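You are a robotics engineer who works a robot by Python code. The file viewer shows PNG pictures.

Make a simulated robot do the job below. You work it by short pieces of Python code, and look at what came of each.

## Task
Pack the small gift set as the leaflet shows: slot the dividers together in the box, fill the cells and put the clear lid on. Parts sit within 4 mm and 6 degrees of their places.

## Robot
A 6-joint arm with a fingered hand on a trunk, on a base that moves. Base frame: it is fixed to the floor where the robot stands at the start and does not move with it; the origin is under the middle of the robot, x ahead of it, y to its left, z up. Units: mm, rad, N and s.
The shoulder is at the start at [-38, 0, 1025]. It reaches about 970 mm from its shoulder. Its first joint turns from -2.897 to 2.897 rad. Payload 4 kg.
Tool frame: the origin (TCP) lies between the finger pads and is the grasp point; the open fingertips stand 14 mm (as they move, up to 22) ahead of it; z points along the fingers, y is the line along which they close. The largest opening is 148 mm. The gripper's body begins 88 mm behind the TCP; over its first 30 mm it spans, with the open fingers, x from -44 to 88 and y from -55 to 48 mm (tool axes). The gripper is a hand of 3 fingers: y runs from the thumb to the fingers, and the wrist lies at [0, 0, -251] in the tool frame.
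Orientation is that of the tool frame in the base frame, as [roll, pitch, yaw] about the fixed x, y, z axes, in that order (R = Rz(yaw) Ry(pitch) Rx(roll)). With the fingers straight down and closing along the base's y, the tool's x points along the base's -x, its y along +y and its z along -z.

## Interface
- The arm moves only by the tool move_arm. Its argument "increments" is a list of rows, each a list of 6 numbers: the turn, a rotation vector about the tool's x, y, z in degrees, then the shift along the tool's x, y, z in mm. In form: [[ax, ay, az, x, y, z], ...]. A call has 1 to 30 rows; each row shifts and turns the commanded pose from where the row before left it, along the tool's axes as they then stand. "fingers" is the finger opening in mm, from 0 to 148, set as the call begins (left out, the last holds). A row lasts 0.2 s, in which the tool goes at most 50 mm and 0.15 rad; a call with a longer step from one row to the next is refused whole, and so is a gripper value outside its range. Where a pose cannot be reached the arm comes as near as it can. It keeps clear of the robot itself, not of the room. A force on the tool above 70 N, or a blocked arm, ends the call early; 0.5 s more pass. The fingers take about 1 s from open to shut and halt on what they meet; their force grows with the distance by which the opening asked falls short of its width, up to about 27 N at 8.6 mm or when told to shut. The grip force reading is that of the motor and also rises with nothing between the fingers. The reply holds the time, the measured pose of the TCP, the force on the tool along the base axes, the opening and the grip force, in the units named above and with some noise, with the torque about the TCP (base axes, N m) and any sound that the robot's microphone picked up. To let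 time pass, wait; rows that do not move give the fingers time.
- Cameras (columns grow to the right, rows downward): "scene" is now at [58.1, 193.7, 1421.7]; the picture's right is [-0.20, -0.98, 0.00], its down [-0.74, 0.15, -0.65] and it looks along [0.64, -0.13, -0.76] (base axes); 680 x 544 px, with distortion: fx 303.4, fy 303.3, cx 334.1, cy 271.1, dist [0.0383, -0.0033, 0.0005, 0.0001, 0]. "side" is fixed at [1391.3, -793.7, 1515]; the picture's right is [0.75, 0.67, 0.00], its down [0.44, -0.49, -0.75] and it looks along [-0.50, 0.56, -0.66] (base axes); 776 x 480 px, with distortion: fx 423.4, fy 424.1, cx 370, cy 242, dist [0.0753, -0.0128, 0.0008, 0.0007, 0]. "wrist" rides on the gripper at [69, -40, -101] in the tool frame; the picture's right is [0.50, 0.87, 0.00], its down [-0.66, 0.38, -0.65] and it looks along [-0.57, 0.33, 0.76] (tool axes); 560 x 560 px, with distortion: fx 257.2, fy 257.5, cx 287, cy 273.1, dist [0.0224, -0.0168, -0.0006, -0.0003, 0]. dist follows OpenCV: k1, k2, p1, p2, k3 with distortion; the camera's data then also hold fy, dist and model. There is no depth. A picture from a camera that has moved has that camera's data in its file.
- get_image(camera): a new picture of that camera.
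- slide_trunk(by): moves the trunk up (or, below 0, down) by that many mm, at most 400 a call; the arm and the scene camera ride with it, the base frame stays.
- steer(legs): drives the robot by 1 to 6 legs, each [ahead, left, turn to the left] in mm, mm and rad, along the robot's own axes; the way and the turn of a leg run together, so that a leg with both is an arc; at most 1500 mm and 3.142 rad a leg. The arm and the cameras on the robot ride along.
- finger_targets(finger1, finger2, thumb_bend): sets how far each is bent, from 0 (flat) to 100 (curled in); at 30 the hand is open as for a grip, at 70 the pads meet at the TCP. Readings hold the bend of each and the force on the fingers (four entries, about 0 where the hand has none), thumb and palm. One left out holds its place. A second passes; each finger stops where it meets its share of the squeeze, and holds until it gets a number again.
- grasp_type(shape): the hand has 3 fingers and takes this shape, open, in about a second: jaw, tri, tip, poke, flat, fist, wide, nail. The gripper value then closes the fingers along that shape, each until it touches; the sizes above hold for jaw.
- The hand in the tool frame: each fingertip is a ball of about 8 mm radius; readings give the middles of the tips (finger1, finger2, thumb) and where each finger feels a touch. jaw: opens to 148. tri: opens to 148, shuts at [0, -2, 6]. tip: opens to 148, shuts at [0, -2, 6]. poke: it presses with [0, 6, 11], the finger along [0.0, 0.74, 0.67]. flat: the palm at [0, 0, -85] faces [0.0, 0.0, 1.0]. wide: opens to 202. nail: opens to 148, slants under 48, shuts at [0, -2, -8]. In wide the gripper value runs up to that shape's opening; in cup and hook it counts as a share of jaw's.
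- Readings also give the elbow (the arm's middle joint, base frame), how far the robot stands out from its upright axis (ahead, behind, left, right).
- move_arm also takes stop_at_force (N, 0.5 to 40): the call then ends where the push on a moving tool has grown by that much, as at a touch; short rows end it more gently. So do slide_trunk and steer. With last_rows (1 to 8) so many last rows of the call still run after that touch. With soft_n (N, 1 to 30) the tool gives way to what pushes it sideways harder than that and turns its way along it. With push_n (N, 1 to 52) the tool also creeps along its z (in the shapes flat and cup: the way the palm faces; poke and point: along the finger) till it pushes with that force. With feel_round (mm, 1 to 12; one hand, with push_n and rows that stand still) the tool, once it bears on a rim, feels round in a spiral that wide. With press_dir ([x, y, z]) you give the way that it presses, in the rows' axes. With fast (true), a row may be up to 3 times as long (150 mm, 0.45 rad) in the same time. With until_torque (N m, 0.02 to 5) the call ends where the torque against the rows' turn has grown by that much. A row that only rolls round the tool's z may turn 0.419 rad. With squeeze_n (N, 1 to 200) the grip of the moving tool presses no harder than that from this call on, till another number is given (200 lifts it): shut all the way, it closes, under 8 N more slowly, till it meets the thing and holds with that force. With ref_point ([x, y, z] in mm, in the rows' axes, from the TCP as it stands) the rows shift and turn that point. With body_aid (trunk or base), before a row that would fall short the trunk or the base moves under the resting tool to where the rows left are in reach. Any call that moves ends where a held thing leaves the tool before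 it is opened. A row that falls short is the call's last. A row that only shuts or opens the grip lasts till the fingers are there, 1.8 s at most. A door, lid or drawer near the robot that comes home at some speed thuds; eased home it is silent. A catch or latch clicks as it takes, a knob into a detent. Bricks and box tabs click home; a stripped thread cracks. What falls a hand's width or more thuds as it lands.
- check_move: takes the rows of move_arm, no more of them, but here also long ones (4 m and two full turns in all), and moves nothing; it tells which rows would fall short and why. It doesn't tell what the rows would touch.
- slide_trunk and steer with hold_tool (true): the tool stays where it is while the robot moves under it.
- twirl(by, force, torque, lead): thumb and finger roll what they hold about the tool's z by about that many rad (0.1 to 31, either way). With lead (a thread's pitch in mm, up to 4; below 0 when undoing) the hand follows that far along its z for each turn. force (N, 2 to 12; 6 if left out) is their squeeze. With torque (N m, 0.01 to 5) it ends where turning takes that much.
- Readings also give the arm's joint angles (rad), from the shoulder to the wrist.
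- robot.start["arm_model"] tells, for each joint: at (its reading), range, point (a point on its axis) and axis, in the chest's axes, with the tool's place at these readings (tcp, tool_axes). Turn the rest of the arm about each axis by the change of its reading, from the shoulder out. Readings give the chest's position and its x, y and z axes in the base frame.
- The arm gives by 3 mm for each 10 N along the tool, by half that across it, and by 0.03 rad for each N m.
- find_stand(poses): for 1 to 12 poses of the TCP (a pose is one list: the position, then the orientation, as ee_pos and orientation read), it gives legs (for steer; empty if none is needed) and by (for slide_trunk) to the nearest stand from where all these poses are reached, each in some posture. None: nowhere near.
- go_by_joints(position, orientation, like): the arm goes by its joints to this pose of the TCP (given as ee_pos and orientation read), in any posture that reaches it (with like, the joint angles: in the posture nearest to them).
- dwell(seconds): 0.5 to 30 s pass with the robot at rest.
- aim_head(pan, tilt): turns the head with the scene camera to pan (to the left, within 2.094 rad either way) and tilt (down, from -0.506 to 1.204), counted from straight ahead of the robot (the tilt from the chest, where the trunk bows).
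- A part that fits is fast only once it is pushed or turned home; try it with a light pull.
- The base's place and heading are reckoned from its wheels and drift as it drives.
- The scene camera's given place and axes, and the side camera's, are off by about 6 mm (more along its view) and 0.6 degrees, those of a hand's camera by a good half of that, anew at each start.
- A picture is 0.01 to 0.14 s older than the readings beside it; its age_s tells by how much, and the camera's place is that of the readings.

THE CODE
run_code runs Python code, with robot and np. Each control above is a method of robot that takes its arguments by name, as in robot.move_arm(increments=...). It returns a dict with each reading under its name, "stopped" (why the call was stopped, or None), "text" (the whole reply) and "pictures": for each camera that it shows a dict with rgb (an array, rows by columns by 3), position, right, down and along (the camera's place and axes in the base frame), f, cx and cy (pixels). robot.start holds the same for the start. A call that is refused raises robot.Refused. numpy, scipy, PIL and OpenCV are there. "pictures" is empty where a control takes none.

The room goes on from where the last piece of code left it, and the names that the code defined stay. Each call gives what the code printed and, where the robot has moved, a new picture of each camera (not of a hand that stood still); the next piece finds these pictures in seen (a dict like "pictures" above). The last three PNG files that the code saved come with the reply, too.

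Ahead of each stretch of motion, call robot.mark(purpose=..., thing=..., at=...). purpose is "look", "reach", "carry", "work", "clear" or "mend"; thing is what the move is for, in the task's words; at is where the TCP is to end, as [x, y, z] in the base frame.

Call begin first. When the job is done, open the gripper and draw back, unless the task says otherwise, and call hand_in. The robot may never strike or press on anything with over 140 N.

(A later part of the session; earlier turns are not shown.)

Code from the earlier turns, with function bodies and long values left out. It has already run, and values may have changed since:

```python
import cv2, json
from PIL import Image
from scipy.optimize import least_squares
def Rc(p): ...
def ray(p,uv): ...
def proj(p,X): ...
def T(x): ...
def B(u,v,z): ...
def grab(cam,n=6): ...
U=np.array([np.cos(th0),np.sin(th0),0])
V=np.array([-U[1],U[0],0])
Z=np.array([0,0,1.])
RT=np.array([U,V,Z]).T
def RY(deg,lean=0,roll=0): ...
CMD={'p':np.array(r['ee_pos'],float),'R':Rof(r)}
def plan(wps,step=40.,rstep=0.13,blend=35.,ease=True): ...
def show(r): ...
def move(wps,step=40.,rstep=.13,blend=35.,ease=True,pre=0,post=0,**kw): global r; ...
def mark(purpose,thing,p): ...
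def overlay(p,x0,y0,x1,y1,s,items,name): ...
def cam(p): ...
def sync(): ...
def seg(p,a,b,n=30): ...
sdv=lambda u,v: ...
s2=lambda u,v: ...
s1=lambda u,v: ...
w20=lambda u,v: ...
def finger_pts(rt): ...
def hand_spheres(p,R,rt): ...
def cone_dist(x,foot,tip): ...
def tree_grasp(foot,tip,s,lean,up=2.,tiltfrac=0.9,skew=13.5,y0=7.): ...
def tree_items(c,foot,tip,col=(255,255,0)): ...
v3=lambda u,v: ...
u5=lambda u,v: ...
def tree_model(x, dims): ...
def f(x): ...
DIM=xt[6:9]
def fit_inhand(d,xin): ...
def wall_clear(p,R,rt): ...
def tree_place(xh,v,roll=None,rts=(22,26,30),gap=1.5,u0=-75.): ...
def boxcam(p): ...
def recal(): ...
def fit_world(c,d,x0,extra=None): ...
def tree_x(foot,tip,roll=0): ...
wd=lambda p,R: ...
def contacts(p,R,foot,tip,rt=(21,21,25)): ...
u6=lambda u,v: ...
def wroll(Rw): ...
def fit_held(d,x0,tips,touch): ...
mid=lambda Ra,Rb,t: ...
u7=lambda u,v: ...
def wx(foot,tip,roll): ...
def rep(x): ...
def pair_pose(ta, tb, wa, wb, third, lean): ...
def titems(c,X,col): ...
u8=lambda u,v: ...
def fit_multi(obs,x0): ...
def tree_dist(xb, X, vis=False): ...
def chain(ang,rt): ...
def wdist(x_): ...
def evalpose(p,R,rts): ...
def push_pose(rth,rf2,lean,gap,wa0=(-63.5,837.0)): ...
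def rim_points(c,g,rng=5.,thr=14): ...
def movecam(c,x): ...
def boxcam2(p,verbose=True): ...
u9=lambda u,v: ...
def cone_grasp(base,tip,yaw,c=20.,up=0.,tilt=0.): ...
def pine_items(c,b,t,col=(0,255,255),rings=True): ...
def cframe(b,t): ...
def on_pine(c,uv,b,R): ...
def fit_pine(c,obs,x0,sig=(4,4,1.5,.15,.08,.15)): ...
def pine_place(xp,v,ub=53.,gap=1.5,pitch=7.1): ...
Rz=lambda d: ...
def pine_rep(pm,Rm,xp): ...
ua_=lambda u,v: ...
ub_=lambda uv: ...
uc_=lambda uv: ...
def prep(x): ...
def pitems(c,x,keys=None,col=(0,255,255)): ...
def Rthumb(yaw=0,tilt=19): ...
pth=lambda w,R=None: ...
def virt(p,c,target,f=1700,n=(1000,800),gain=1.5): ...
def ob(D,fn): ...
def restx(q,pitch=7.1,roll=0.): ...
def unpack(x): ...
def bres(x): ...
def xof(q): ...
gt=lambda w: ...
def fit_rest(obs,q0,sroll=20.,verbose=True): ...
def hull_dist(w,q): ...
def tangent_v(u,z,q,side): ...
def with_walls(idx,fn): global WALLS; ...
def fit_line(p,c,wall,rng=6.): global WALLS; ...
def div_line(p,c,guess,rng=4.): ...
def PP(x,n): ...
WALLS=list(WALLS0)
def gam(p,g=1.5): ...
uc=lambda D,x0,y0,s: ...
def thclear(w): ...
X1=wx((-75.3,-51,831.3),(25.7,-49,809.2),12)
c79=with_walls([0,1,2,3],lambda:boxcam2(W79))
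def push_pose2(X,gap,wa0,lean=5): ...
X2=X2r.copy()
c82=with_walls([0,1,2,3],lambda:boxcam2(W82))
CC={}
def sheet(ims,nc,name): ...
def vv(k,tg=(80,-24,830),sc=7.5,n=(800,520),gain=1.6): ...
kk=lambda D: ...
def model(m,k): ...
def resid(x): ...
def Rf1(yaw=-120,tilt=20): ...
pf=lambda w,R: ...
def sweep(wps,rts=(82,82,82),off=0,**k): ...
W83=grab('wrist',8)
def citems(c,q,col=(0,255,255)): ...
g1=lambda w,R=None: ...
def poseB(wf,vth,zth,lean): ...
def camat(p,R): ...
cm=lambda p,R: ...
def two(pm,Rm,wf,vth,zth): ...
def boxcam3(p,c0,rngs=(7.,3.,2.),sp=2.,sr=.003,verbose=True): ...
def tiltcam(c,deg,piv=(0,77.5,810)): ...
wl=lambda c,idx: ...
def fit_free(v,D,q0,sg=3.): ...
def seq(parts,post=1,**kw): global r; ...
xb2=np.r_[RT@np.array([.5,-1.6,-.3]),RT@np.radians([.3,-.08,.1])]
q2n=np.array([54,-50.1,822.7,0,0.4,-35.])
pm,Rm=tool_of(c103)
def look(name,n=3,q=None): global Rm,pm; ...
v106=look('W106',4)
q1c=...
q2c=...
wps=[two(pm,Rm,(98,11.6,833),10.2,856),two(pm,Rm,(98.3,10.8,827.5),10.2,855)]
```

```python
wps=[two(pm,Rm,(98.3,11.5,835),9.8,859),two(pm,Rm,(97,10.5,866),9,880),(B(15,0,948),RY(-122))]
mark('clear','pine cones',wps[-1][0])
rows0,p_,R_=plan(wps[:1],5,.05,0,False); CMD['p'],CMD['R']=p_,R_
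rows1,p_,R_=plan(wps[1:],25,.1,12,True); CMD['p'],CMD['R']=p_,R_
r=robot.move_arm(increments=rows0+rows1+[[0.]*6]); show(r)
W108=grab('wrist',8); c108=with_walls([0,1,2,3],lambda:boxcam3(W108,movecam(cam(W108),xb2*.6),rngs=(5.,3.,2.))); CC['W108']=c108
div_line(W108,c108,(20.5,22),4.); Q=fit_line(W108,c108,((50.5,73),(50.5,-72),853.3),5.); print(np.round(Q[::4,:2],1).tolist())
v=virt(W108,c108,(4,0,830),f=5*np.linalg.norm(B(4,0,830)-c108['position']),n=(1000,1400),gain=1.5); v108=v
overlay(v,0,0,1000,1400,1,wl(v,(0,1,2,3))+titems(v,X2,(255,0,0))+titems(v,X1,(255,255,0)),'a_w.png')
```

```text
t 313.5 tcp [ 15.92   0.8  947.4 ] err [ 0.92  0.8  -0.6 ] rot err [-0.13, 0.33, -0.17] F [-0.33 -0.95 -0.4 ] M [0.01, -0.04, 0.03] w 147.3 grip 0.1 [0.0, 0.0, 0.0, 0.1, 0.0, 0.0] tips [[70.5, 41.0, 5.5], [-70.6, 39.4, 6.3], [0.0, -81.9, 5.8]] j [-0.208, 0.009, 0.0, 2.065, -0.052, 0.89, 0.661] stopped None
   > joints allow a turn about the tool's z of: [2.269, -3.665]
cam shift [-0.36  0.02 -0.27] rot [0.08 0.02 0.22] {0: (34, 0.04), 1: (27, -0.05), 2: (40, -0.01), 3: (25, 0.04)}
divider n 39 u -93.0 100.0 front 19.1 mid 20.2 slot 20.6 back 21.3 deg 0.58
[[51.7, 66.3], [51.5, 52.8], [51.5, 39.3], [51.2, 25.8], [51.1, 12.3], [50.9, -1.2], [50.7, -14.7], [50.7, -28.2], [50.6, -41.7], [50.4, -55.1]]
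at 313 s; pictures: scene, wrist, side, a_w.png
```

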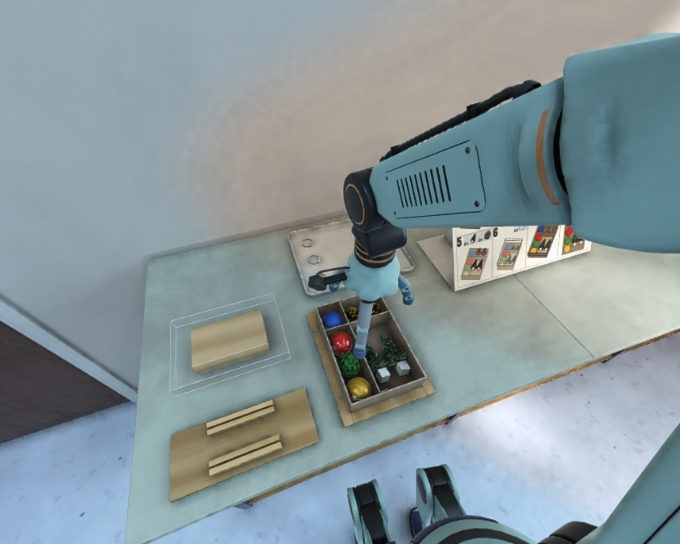

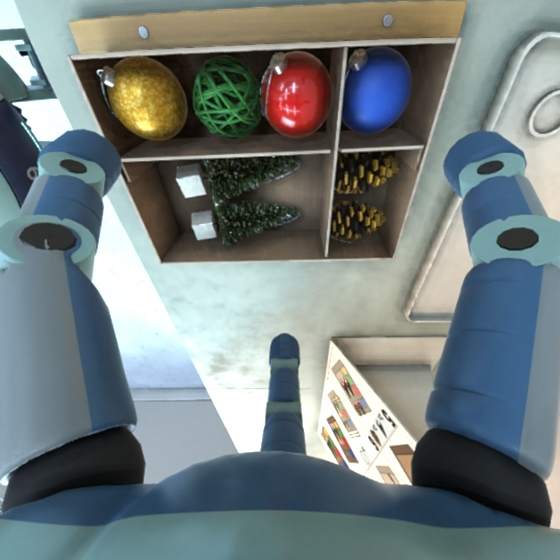

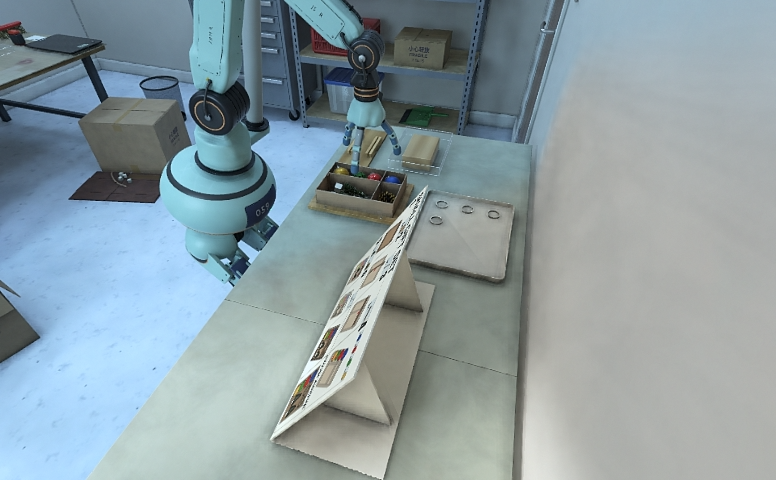

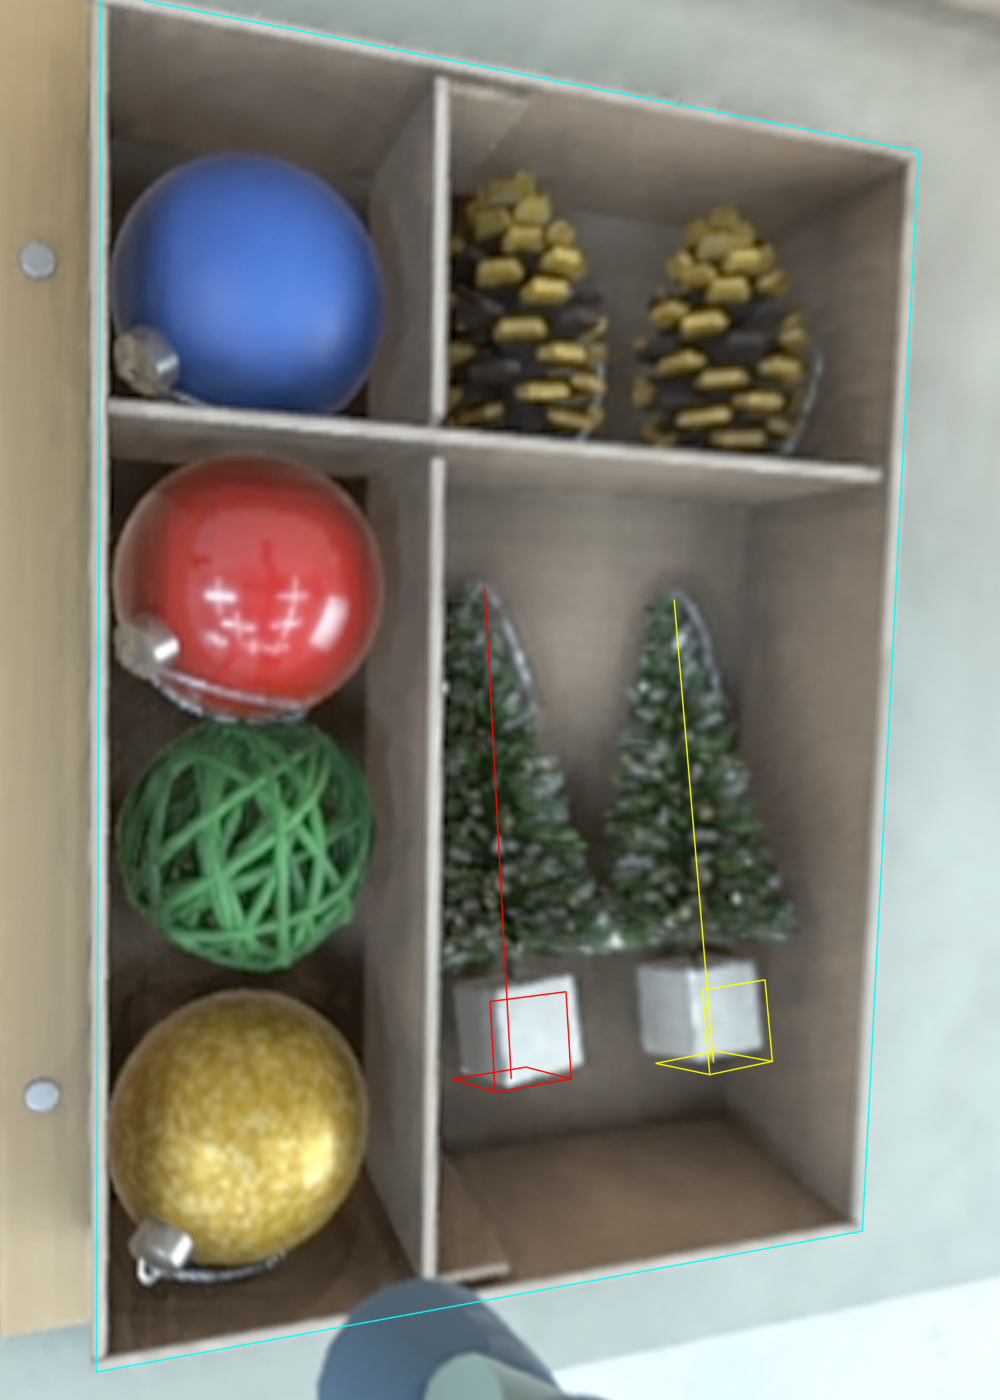

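```python
Image.fromarray(cv2.resize(v108['rgb'][900:1150,420:820],None,fx=3,fy=3,interpolation=cv2.INTER_CUBIC)).save('a_s.png')
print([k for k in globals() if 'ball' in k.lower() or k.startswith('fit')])
def ballfit(v,pts,rad,z0):
    pts=np.array(pts,float); D=np.array([np.ravel(ray(v,q)[1] if isinstance(ray(v,q),tuple) else ray(v,q)) for q in pts]); D/=np.linalg.norm(D,axis=1)[:,None]
    def f(x):
        d=B(x[0],x[1],z0)-v['position']; return np.linalg.norm(np.cross(D,d),axis=1)-x[2]
    s=least_squares(f,[0,48,rad]); return s.x.round(1),np.abs(s.fun).max().round(1)
print('blue',ballfit(v108,[(245,153),(112,285),(387,305),(150,190),(345,200),(350,385)],24,829.5))
print('red',ballfit(v108,[(245,455),(113,590),(383,585),(150,495),(345,495),(345,680)],24,829.5))
print('green',ballfit(v108,[(118,845),(375,830),(260,972),(155,755),(340,750),(335,935),(160,935)],23,828.5))
print('gold',ballfit(v108,[(245,990),(108,1140),(368,1115),(150,1030),(335,1025),(325,1225)],24,829.5))
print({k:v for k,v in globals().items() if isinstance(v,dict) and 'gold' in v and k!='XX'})
```

```text
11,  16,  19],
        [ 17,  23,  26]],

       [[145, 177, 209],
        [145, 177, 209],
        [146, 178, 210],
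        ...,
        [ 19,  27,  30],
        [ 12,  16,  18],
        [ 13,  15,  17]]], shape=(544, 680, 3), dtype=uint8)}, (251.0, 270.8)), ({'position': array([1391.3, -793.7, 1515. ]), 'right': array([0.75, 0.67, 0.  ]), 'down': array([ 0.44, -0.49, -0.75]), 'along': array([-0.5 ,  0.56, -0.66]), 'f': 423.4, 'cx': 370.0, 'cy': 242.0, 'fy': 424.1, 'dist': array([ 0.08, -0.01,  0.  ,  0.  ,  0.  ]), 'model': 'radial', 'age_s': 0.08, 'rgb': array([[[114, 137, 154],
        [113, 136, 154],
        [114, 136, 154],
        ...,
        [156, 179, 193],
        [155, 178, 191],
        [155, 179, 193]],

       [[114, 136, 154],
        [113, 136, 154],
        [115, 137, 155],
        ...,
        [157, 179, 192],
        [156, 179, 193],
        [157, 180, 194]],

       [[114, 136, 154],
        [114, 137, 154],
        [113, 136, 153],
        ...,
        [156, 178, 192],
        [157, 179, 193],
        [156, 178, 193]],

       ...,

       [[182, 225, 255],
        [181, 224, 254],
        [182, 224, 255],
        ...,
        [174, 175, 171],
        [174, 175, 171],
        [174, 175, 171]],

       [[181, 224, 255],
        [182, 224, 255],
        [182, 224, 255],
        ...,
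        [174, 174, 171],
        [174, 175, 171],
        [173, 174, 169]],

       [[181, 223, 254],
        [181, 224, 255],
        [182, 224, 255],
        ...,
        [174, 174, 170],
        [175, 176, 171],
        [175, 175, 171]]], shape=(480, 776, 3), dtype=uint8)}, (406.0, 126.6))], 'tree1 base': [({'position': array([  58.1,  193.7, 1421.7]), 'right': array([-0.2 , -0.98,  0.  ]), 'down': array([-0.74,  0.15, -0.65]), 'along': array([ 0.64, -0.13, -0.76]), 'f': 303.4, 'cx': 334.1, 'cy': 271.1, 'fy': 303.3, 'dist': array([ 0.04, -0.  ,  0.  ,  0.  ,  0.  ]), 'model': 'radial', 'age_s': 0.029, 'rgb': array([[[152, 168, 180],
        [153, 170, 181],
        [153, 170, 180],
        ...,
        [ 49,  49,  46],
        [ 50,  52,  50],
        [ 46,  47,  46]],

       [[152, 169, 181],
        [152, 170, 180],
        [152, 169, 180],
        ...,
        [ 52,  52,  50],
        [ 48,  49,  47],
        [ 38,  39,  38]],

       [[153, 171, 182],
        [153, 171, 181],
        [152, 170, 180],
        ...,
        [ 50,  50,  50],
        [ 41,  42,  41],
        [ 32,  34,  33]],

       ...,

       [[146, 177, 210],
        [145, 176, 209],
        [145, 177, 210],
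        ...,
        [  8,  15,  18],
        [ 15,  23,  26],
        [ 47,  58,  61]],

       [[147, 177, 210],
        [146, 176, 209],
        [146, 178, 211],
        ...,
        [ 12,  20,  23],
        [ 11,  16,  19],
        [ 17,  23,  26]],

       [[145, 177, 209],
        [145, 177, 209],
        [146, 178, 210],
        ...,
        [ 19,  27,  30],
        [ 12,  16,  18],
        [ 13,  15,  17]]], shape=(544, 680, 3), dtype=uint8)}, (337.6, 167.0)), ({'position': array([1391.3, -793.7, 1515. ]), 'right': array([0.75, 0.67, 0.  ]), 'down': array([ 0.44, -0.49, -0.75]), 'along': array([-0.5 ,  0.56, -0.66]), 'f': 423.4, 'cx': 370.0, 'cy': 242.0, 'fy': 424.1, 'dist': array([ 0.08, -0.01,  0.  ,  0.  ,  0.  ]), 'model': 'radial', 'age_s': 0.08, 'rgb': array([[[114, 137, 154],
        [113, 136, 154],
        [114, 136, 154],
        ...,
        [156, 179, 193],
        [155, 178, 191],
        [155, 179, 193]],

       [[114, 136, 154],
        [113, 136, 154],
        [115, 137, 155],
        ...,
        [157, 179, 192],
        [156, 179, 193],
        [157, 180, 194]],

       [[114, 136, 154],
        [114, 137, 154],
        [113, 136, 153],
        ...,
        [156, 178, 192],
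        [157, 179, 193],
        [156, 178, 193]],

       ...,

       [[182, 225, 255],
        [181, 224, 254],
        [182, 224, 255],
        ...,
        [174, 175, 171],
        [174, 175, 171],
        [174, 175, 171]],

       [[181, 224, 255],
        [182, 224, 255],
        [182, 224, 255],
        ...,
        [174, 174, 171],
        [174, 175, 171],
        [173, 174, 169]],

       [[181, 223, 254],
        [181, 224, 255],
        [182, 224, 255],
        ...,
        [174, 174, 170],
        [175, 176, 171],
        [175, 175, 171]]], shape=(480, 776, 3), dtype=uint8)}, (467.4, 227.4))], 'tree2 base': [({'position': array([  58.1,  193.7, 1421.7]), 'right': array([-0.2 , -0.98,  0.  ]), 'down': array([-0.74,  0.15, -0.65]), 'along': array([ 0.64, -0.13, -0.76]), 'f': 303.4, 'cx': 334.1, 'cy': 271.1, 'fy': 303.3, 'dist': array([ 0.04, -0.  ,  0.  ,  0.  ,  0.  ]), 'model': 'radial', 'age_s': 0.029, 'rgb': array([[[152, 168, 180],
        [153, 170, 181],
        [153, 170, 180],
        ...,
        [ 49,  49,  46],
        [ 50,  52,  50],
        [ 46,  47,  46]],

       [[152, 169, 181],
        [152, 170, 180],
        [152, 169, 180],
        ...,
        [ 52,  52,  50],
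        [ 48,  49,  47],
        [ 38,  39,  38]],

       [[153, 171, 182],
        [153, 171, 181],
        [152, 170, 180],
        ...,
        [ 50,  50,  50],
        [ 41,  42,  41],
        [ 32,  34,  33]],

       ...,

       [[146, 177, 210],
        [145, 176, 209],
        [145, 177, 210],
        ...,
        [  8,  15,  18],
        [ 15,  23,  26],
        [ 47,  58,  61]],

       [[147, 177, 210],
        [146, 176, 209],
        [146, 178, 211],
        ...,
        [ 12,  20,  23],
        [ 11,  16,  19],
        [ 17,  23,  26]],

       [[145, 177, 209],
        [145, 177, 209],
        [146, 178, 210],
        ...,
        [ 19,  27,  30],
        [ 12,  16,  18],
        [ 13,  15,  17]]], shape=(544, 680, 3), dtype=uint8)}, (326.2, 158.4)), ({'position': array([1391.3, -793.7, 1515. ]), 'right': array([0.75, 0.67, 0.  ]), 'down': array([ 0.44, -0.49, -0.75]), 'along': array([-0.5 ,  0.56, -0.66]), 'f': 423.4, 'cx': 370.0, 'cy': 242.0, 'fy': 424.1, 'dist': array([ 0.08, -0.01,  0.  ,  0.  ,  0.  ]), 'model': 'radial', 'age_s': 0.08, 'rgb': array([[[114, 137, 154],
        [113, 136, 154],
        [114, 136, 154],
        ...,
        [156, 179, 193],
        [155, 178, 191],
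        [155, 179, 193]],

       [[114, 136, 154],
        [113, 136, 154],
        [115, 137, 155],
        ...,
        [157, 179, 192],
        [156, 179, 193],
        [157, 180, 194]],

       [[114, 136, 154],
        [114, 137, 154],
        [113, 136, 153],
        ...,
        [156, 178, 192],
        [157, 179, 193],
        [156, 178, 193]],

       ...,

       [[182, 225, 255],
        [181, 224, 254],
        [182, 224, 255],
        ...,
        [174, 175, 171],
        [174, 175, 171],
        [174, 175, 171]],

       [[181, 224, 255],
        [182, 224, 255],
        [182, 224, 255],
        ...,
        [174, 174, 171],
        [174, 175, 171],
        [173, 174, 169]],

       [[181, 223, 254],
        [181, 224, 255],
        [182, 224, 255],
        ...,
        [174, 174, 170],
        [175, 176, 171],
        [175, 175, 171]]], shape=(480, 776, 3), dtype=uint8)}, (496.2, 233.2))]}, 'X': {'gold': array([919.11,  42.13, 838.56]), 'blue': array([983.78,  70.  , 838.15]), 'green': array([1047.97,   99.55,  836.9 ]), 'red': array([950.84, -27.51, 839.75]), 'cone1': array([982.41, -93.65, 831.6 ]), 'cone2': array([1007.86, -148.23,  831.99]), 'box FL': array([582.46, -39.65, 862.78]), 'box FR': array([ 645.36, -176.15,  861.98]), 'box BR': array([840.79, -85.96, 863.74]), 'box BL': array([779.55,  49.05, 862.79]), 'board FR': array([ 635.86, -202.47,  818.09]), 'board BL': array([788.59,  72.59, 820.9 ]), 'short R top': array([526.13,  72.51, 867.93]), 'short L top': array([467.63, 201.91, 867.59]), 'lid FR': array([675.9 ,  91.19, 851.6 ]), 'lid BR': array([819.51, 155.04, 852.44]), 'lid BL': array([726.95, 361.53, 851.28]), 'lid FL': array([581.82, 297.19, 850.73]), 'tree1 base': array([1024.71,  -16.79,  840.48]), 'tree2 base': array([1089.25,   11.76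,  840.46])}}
at 313 s; pictures: a_s.png
```

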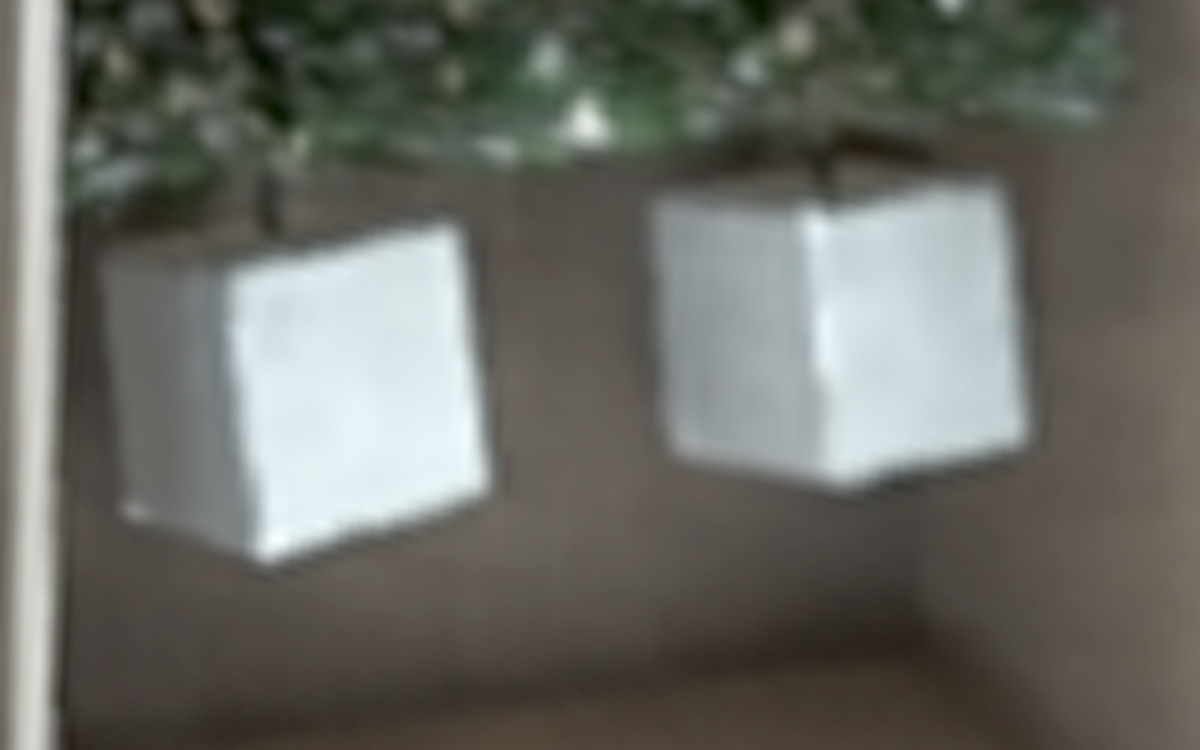

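```python
print('blue',ballfit(v108,[(245,153),(112,285),(387,305),(150,190),(345,200),(350,385)],24,829.5))
print('red',ballfit(v108,[(245,455),(113,590),(383,585),(150,495),(345,495),(345,680)],24,829.5))
print('green',ballfit(v108,[(118,845),(375,830),(260,972),(155,755),(340,750),(335,935),(160,935)],23,828.5))
print('gold',ballfit(v108,[(245,990),(108,1140),(368,1115),(150,1030),(335,1025),(325,1225)],24,829.5))
d2=uc(dict(c=(262,566),b=(492,492),a=(461,222),d=(226,268),f=(122,516)),420,900,3); d2['tip']=np.array([478,582.])
d1=uc(dict(c=(838,492),b=(1032,445),a=(1002,182),d=(810,205),f=(668,455)),420,900,3); d1['tip']=np.array([675,590.])
def fit_world2(c,d,x0,sg=2.):
    def f(x):
        P,R=tree_model(x,DIM); return np.concatenate([(proj(c,P[k])[0]-uv)/sg for k,uv in d.items()]+[[(x[2]-830.5)/.8,(P['tip'][2]-808.7)/.8]])
    s=least_squares(f,x0); return s.x,np.sqrt(np.mean(s.fun**2))
X2s,e=fit_world2(v108,d2,X2); print(e); rep(X2s); X1s,e=fit_world2(v108,d1,X1); print(e); rep(X1s)
q1d=fit_rest([(v108,dict(H=(499,269),I=(543,290),G=(564,262),F=(524,237),C=(532,208),J=(520,327),K=(562,353),L=(543,389),b=(586,382),a=(574,418)),1.5)],q1c)
q2d=fit_rest([(v108,dict(H=(670,312),I=(703,322),G=(729,289),F=(700,273),E=(742,258),J=(677,363),K=(722,377),L=(703,414),b=(758,399),a=(738,438),f=(780,364)),1.5)],q2c)
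# same view from before the jolt
c=CC['W82']; print(T(c108['position']))
for k in ('W83','W86'):
    c=with_walls([0,1,2,3],lambda:boxcam3(globals()[k],CC[k],rngs=(3.,2.),verbose=False)); overlay(globals()[k],100,0,420,300,3,titems(CC[k],X2s,(255,0,0))+titems(CC[k],X1s,(255,255,0)),'a_%s.png'%k)
Image.fromarray(np.hstack([np.array(Image.open('a_W83.png')),np.array(Image.open('a_W86.png'))])).save('a_s.png')
```

```text
blue (array([77.5, 49.4, 23.7]), np.float64(0.7))
red (array([24.7, 49. , 24.2]), np.float64(0.2))
green (array([-22.8,  48.6,  23.7]), np.float64(0.5))
gold (array([ 581.9, -160.4,  644.2]), np.float64(1.1))
1.483462824451627
foot [-71.97  -6.3  830.86] tip [ 28.78  -1.6  808.02] mid [-21.6   -3.95 819.44] yaw 2.7 roll 12.1
1.6192361999909195
foot [-72.07 -48.2  831.08] tip [ 28.67 -49.57 807.79] mid [-21.7  -48.88 819.43] yaw -0.8 roll 11.9
rms 1.58 base [ 53.16  -6.01 822.95] mid [ 80.95  -5.35 819.55] yaw 1.4 dpitch -0.1 roll -3.2
rms 1.11 base [ 52.38 -52.15 823.02] mid [ 80.22 -52.8  820.03] yaw -1.3 dpitch -1.0 roll -44.6
[  20.14   74.64 1043.1 ]
at 313 s; pictures: a_W83.png, a_W86.png, a_s.png
```

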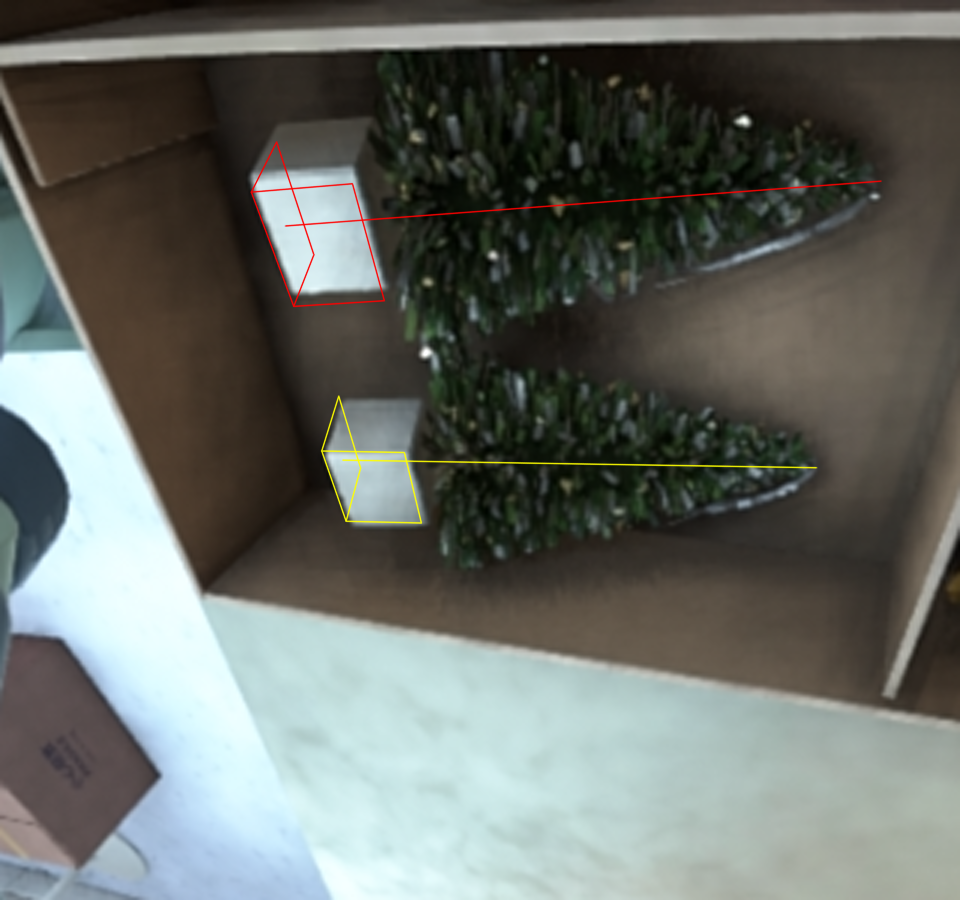

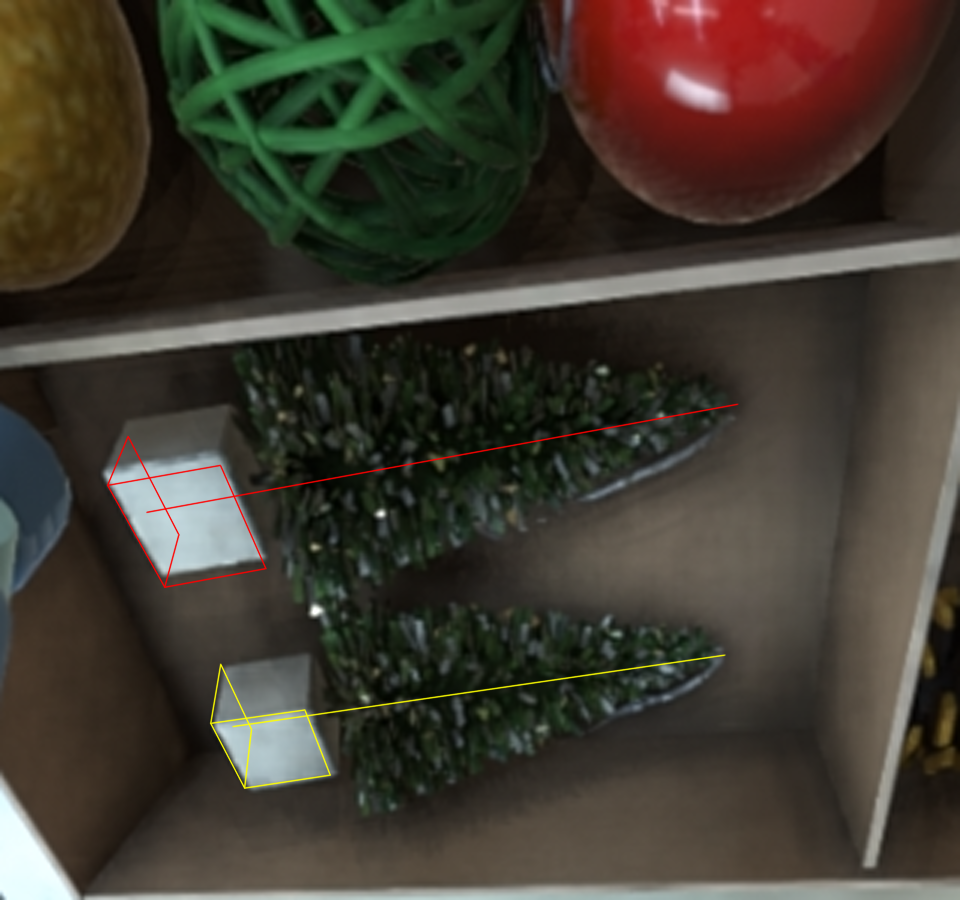

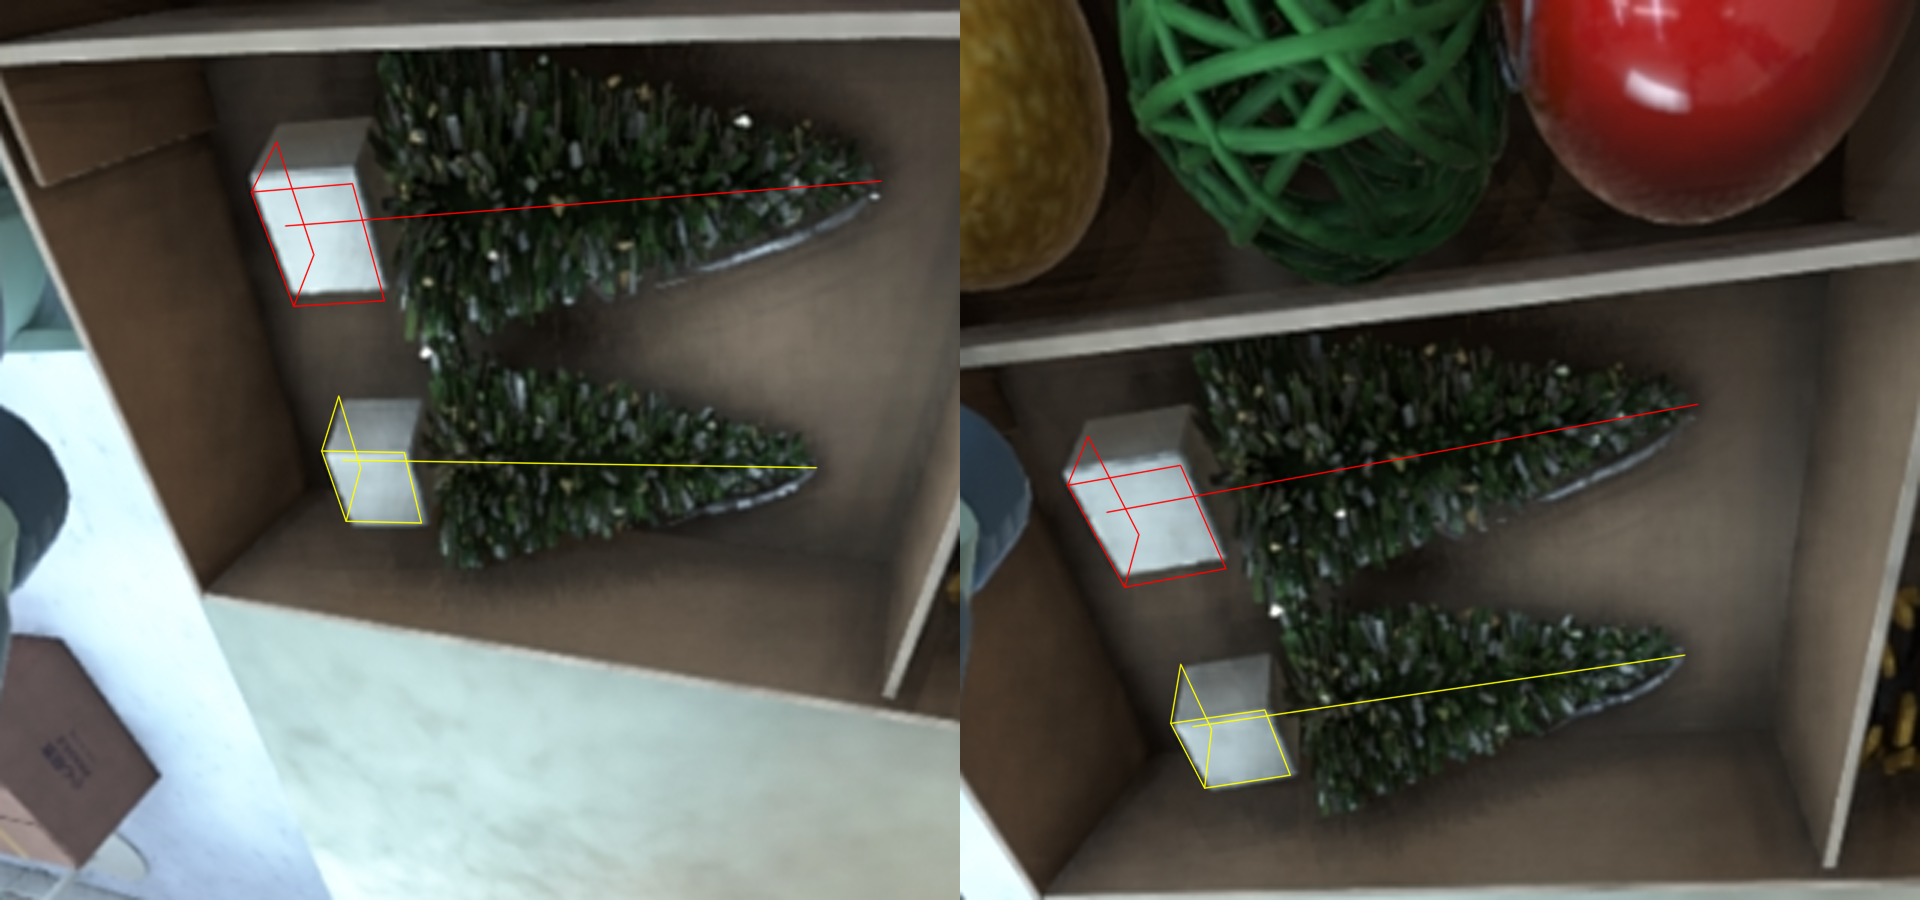

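```python
def raydir(v,q):
    d=ray(v,np.array(q,float)); d=np.ravel(d[1] if isinstance(d,tuple) else d); return d/np.linalg.norm(d)
def onv(v,q,val,ax=1):
    d=RT.T@raydir(v,q); o=T(v['position']); return o+d*(val-o[ax])/d[ax]
print('right junction',onv(v108,(744,510),-73.1).round(1),onv(v108,(722,1115),-72.7).round(1),'front',onv(v108,(722,1115),-103.4,0).round(1),'divider foot',onv(v108,(368,490),21.7).round(1))
v83=virt(W83,CC['W83'],(-30,-40,810),f=800,n=(1000,1000),gain=2.2)
im=v83['rgb'].copy()
for z,col in((802,(255,0,0)),(806,(0,255,0))):
    for a,b in (((-103.4,-72.6),(49.6,-73.1)),((-103.4,-72.6),(-103.4,-5)),((49.6,-73.1),(49.6,18))):
        cv2.polylines(im,[np.round(proj(v83,[B(*a,z),B(*b,z)])).astype(np.int32)],False,col,1,cv2.LINE_AA)
Image.fromarray(np.hstack([v83['rgb'][:,300:900],im[:,300:900]])).save('a_s.png')
for z in (820,817.5,815):
    L,Rr=raydir(v108,(636,368)),raydir(v108,(807,345)); m=(L+Rr)/2; m/=np.linalg.norm(m); P=v108['position']+m*(z-v108['position'][2])/m[2]
    print(z,'cone2 axis',T(P).round(1),'radius',(np.linalg.norm(np.cross(L,P-v108['position']))).round(1))
Image.fromarray(cv2.resize(v108['rgb'][140:480,430:930],None,fx=2.4,fy=2.4,interpolation=cv2.INTER_CUBIC)).save('a_w.png')
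```

```text
right junction [ 48.2 -73.1 798.4] [-103.5  -72.7  800.1] front [-103.4  -72.6  800.3] divider foot [ 46.8  21.7 803.6]
820 cone2 axis [ 78.6 -52.6 820. ] radius 18.4
817.5 cone2 axis [ 79.3 -54.  817.5] radius 18.6
815 cone2 axis [ 79.9 -55.4 815. ] radius 18.8
at 313 s; pictures: a_s.png, a_w.png
```

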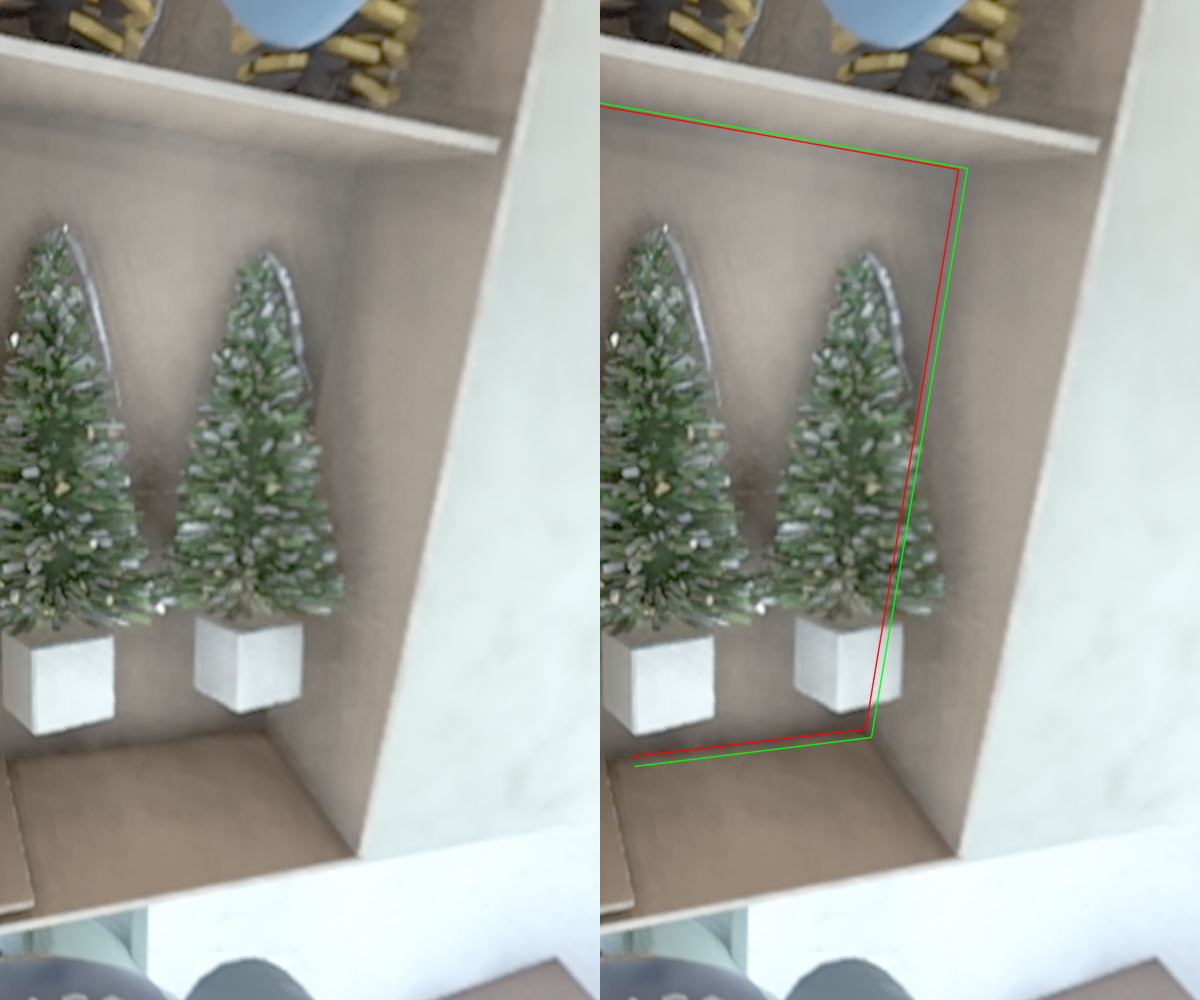

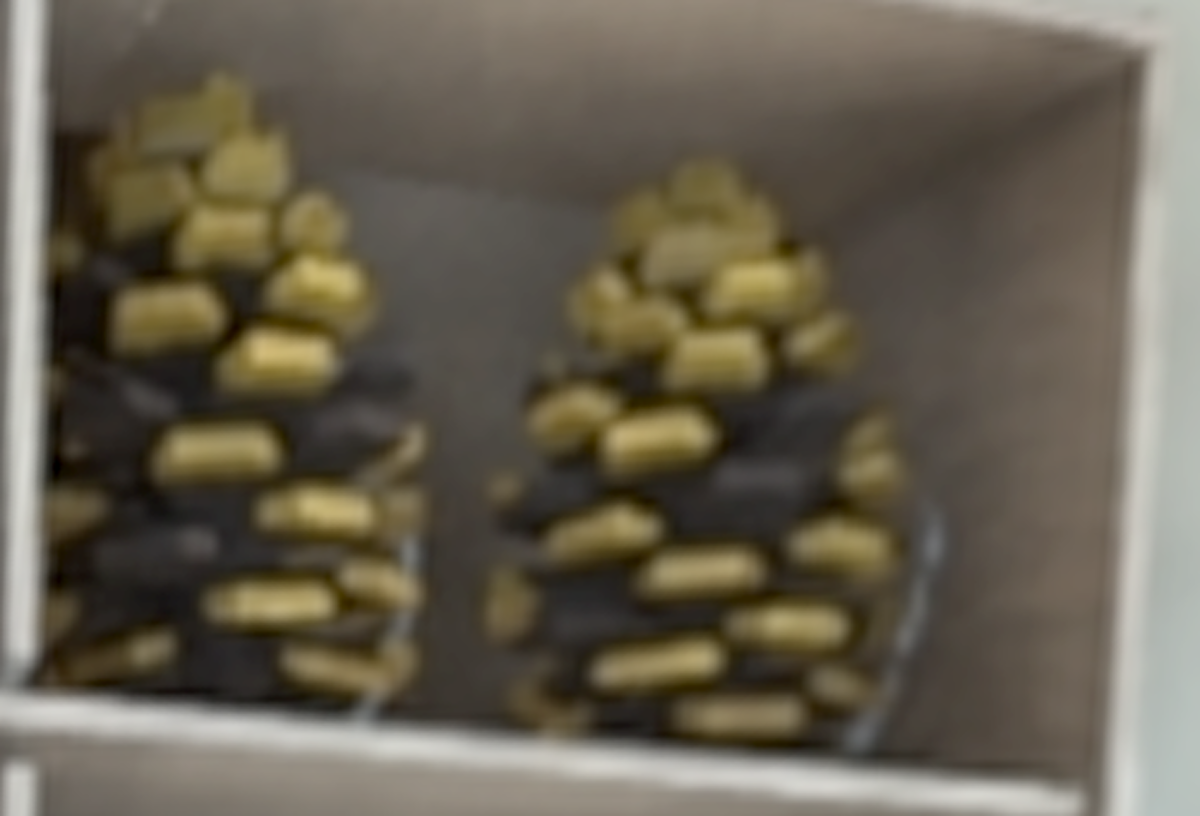

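```python
import matplotlib; matplotlib.use('Agg')
```

```text
Traceback (most recent call last):
  File "code233", line 1, in <module>
    import matplotlib; matplotlib.use('Agg')
    ^^^^^^^^^^^^^^^^^
ModuleNotFoundError: No module named 'matplotlib'
at 313 s; pictures: none, as the robot has not moved
```

```python
def strip(p,c,wall,z=None,half=8.,n=30):
    a,b,zz=wall; z=zz if z is None else z; A,Bb=B(*a,z),B(*b,z); d=(Bb-A)/np.linalg.norm(Bb-A); nn=np.cross(Z,d)
    if abs(nn@U)>.7: nn=nn*np.sign(nn@U)
    else: nn=nn*np.sign(nn@V)
    ts=np.arange(-half,half+.01,.1); P=np.linspace(A,Bb,120); G=(P[:,None]+ts[None,:,None]*nn).reshape(-1,3)
    uv=proj(c,G).astype(np.float32).reshape(120,len(ts),2); q=(G-c['position'])@Rc(c); ok=((q[:,2]>20)&(np.hypot(q[:,0],q[:,1])<1.45*q[:,2])).reshape(120,-1)
    im=cv2.remap(p['rgb'],uv[...,0],uv[...,1],cv2.INTER_CUBIC); im[~ok]=0
    im=cv2.resize(im,(len(ts)*3//2,240),interpolation=cv2.INTER_LINEAR); m=im.shape[1]//2
    for dx in(-1.1,1.1): im[::6,int(m+dx*15)]=(255,0,0); im[1::6,int(m+dx*15)]=(255,0,0)
    return im
CC['W79']=c79; CC['W82']=c82
rows=[]
for k in('W108','W82','W79','W41'):
    if k not in CC: CC[k]=with_walls([0,1,2,3],lambda:boxcam2(globals()[k],False))
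    print(k,T(CC[k]['position']).round(),'shift',(RT.T@(CC[k]['position']-cam(globals()[k])['position'])).round(1))
    rows.append(np.hstack([np.pad(strip(globals()[k],CC[k],WALLS[i]),((2,2),(2,2),(0,0)),constant_values=255) for i in range(6)]))
Image.fromarray(np.vstack(rows)).save('a_w.png')
```

```text
W108 [  20.   75. 1043.] shift [-0.1 -0.9 -0.4]
W82 [  14.   46. 1018.] shift [ 0.9 -1.4 -0.3]
W79 [-64.  22. 973.] shift [ 1.6  0.4 -1.5]
W41 [ -51.  -29. 1017.] shift [ 1.2 -0.5 -1.2]
at 313 s; pictures: a_w.png
```

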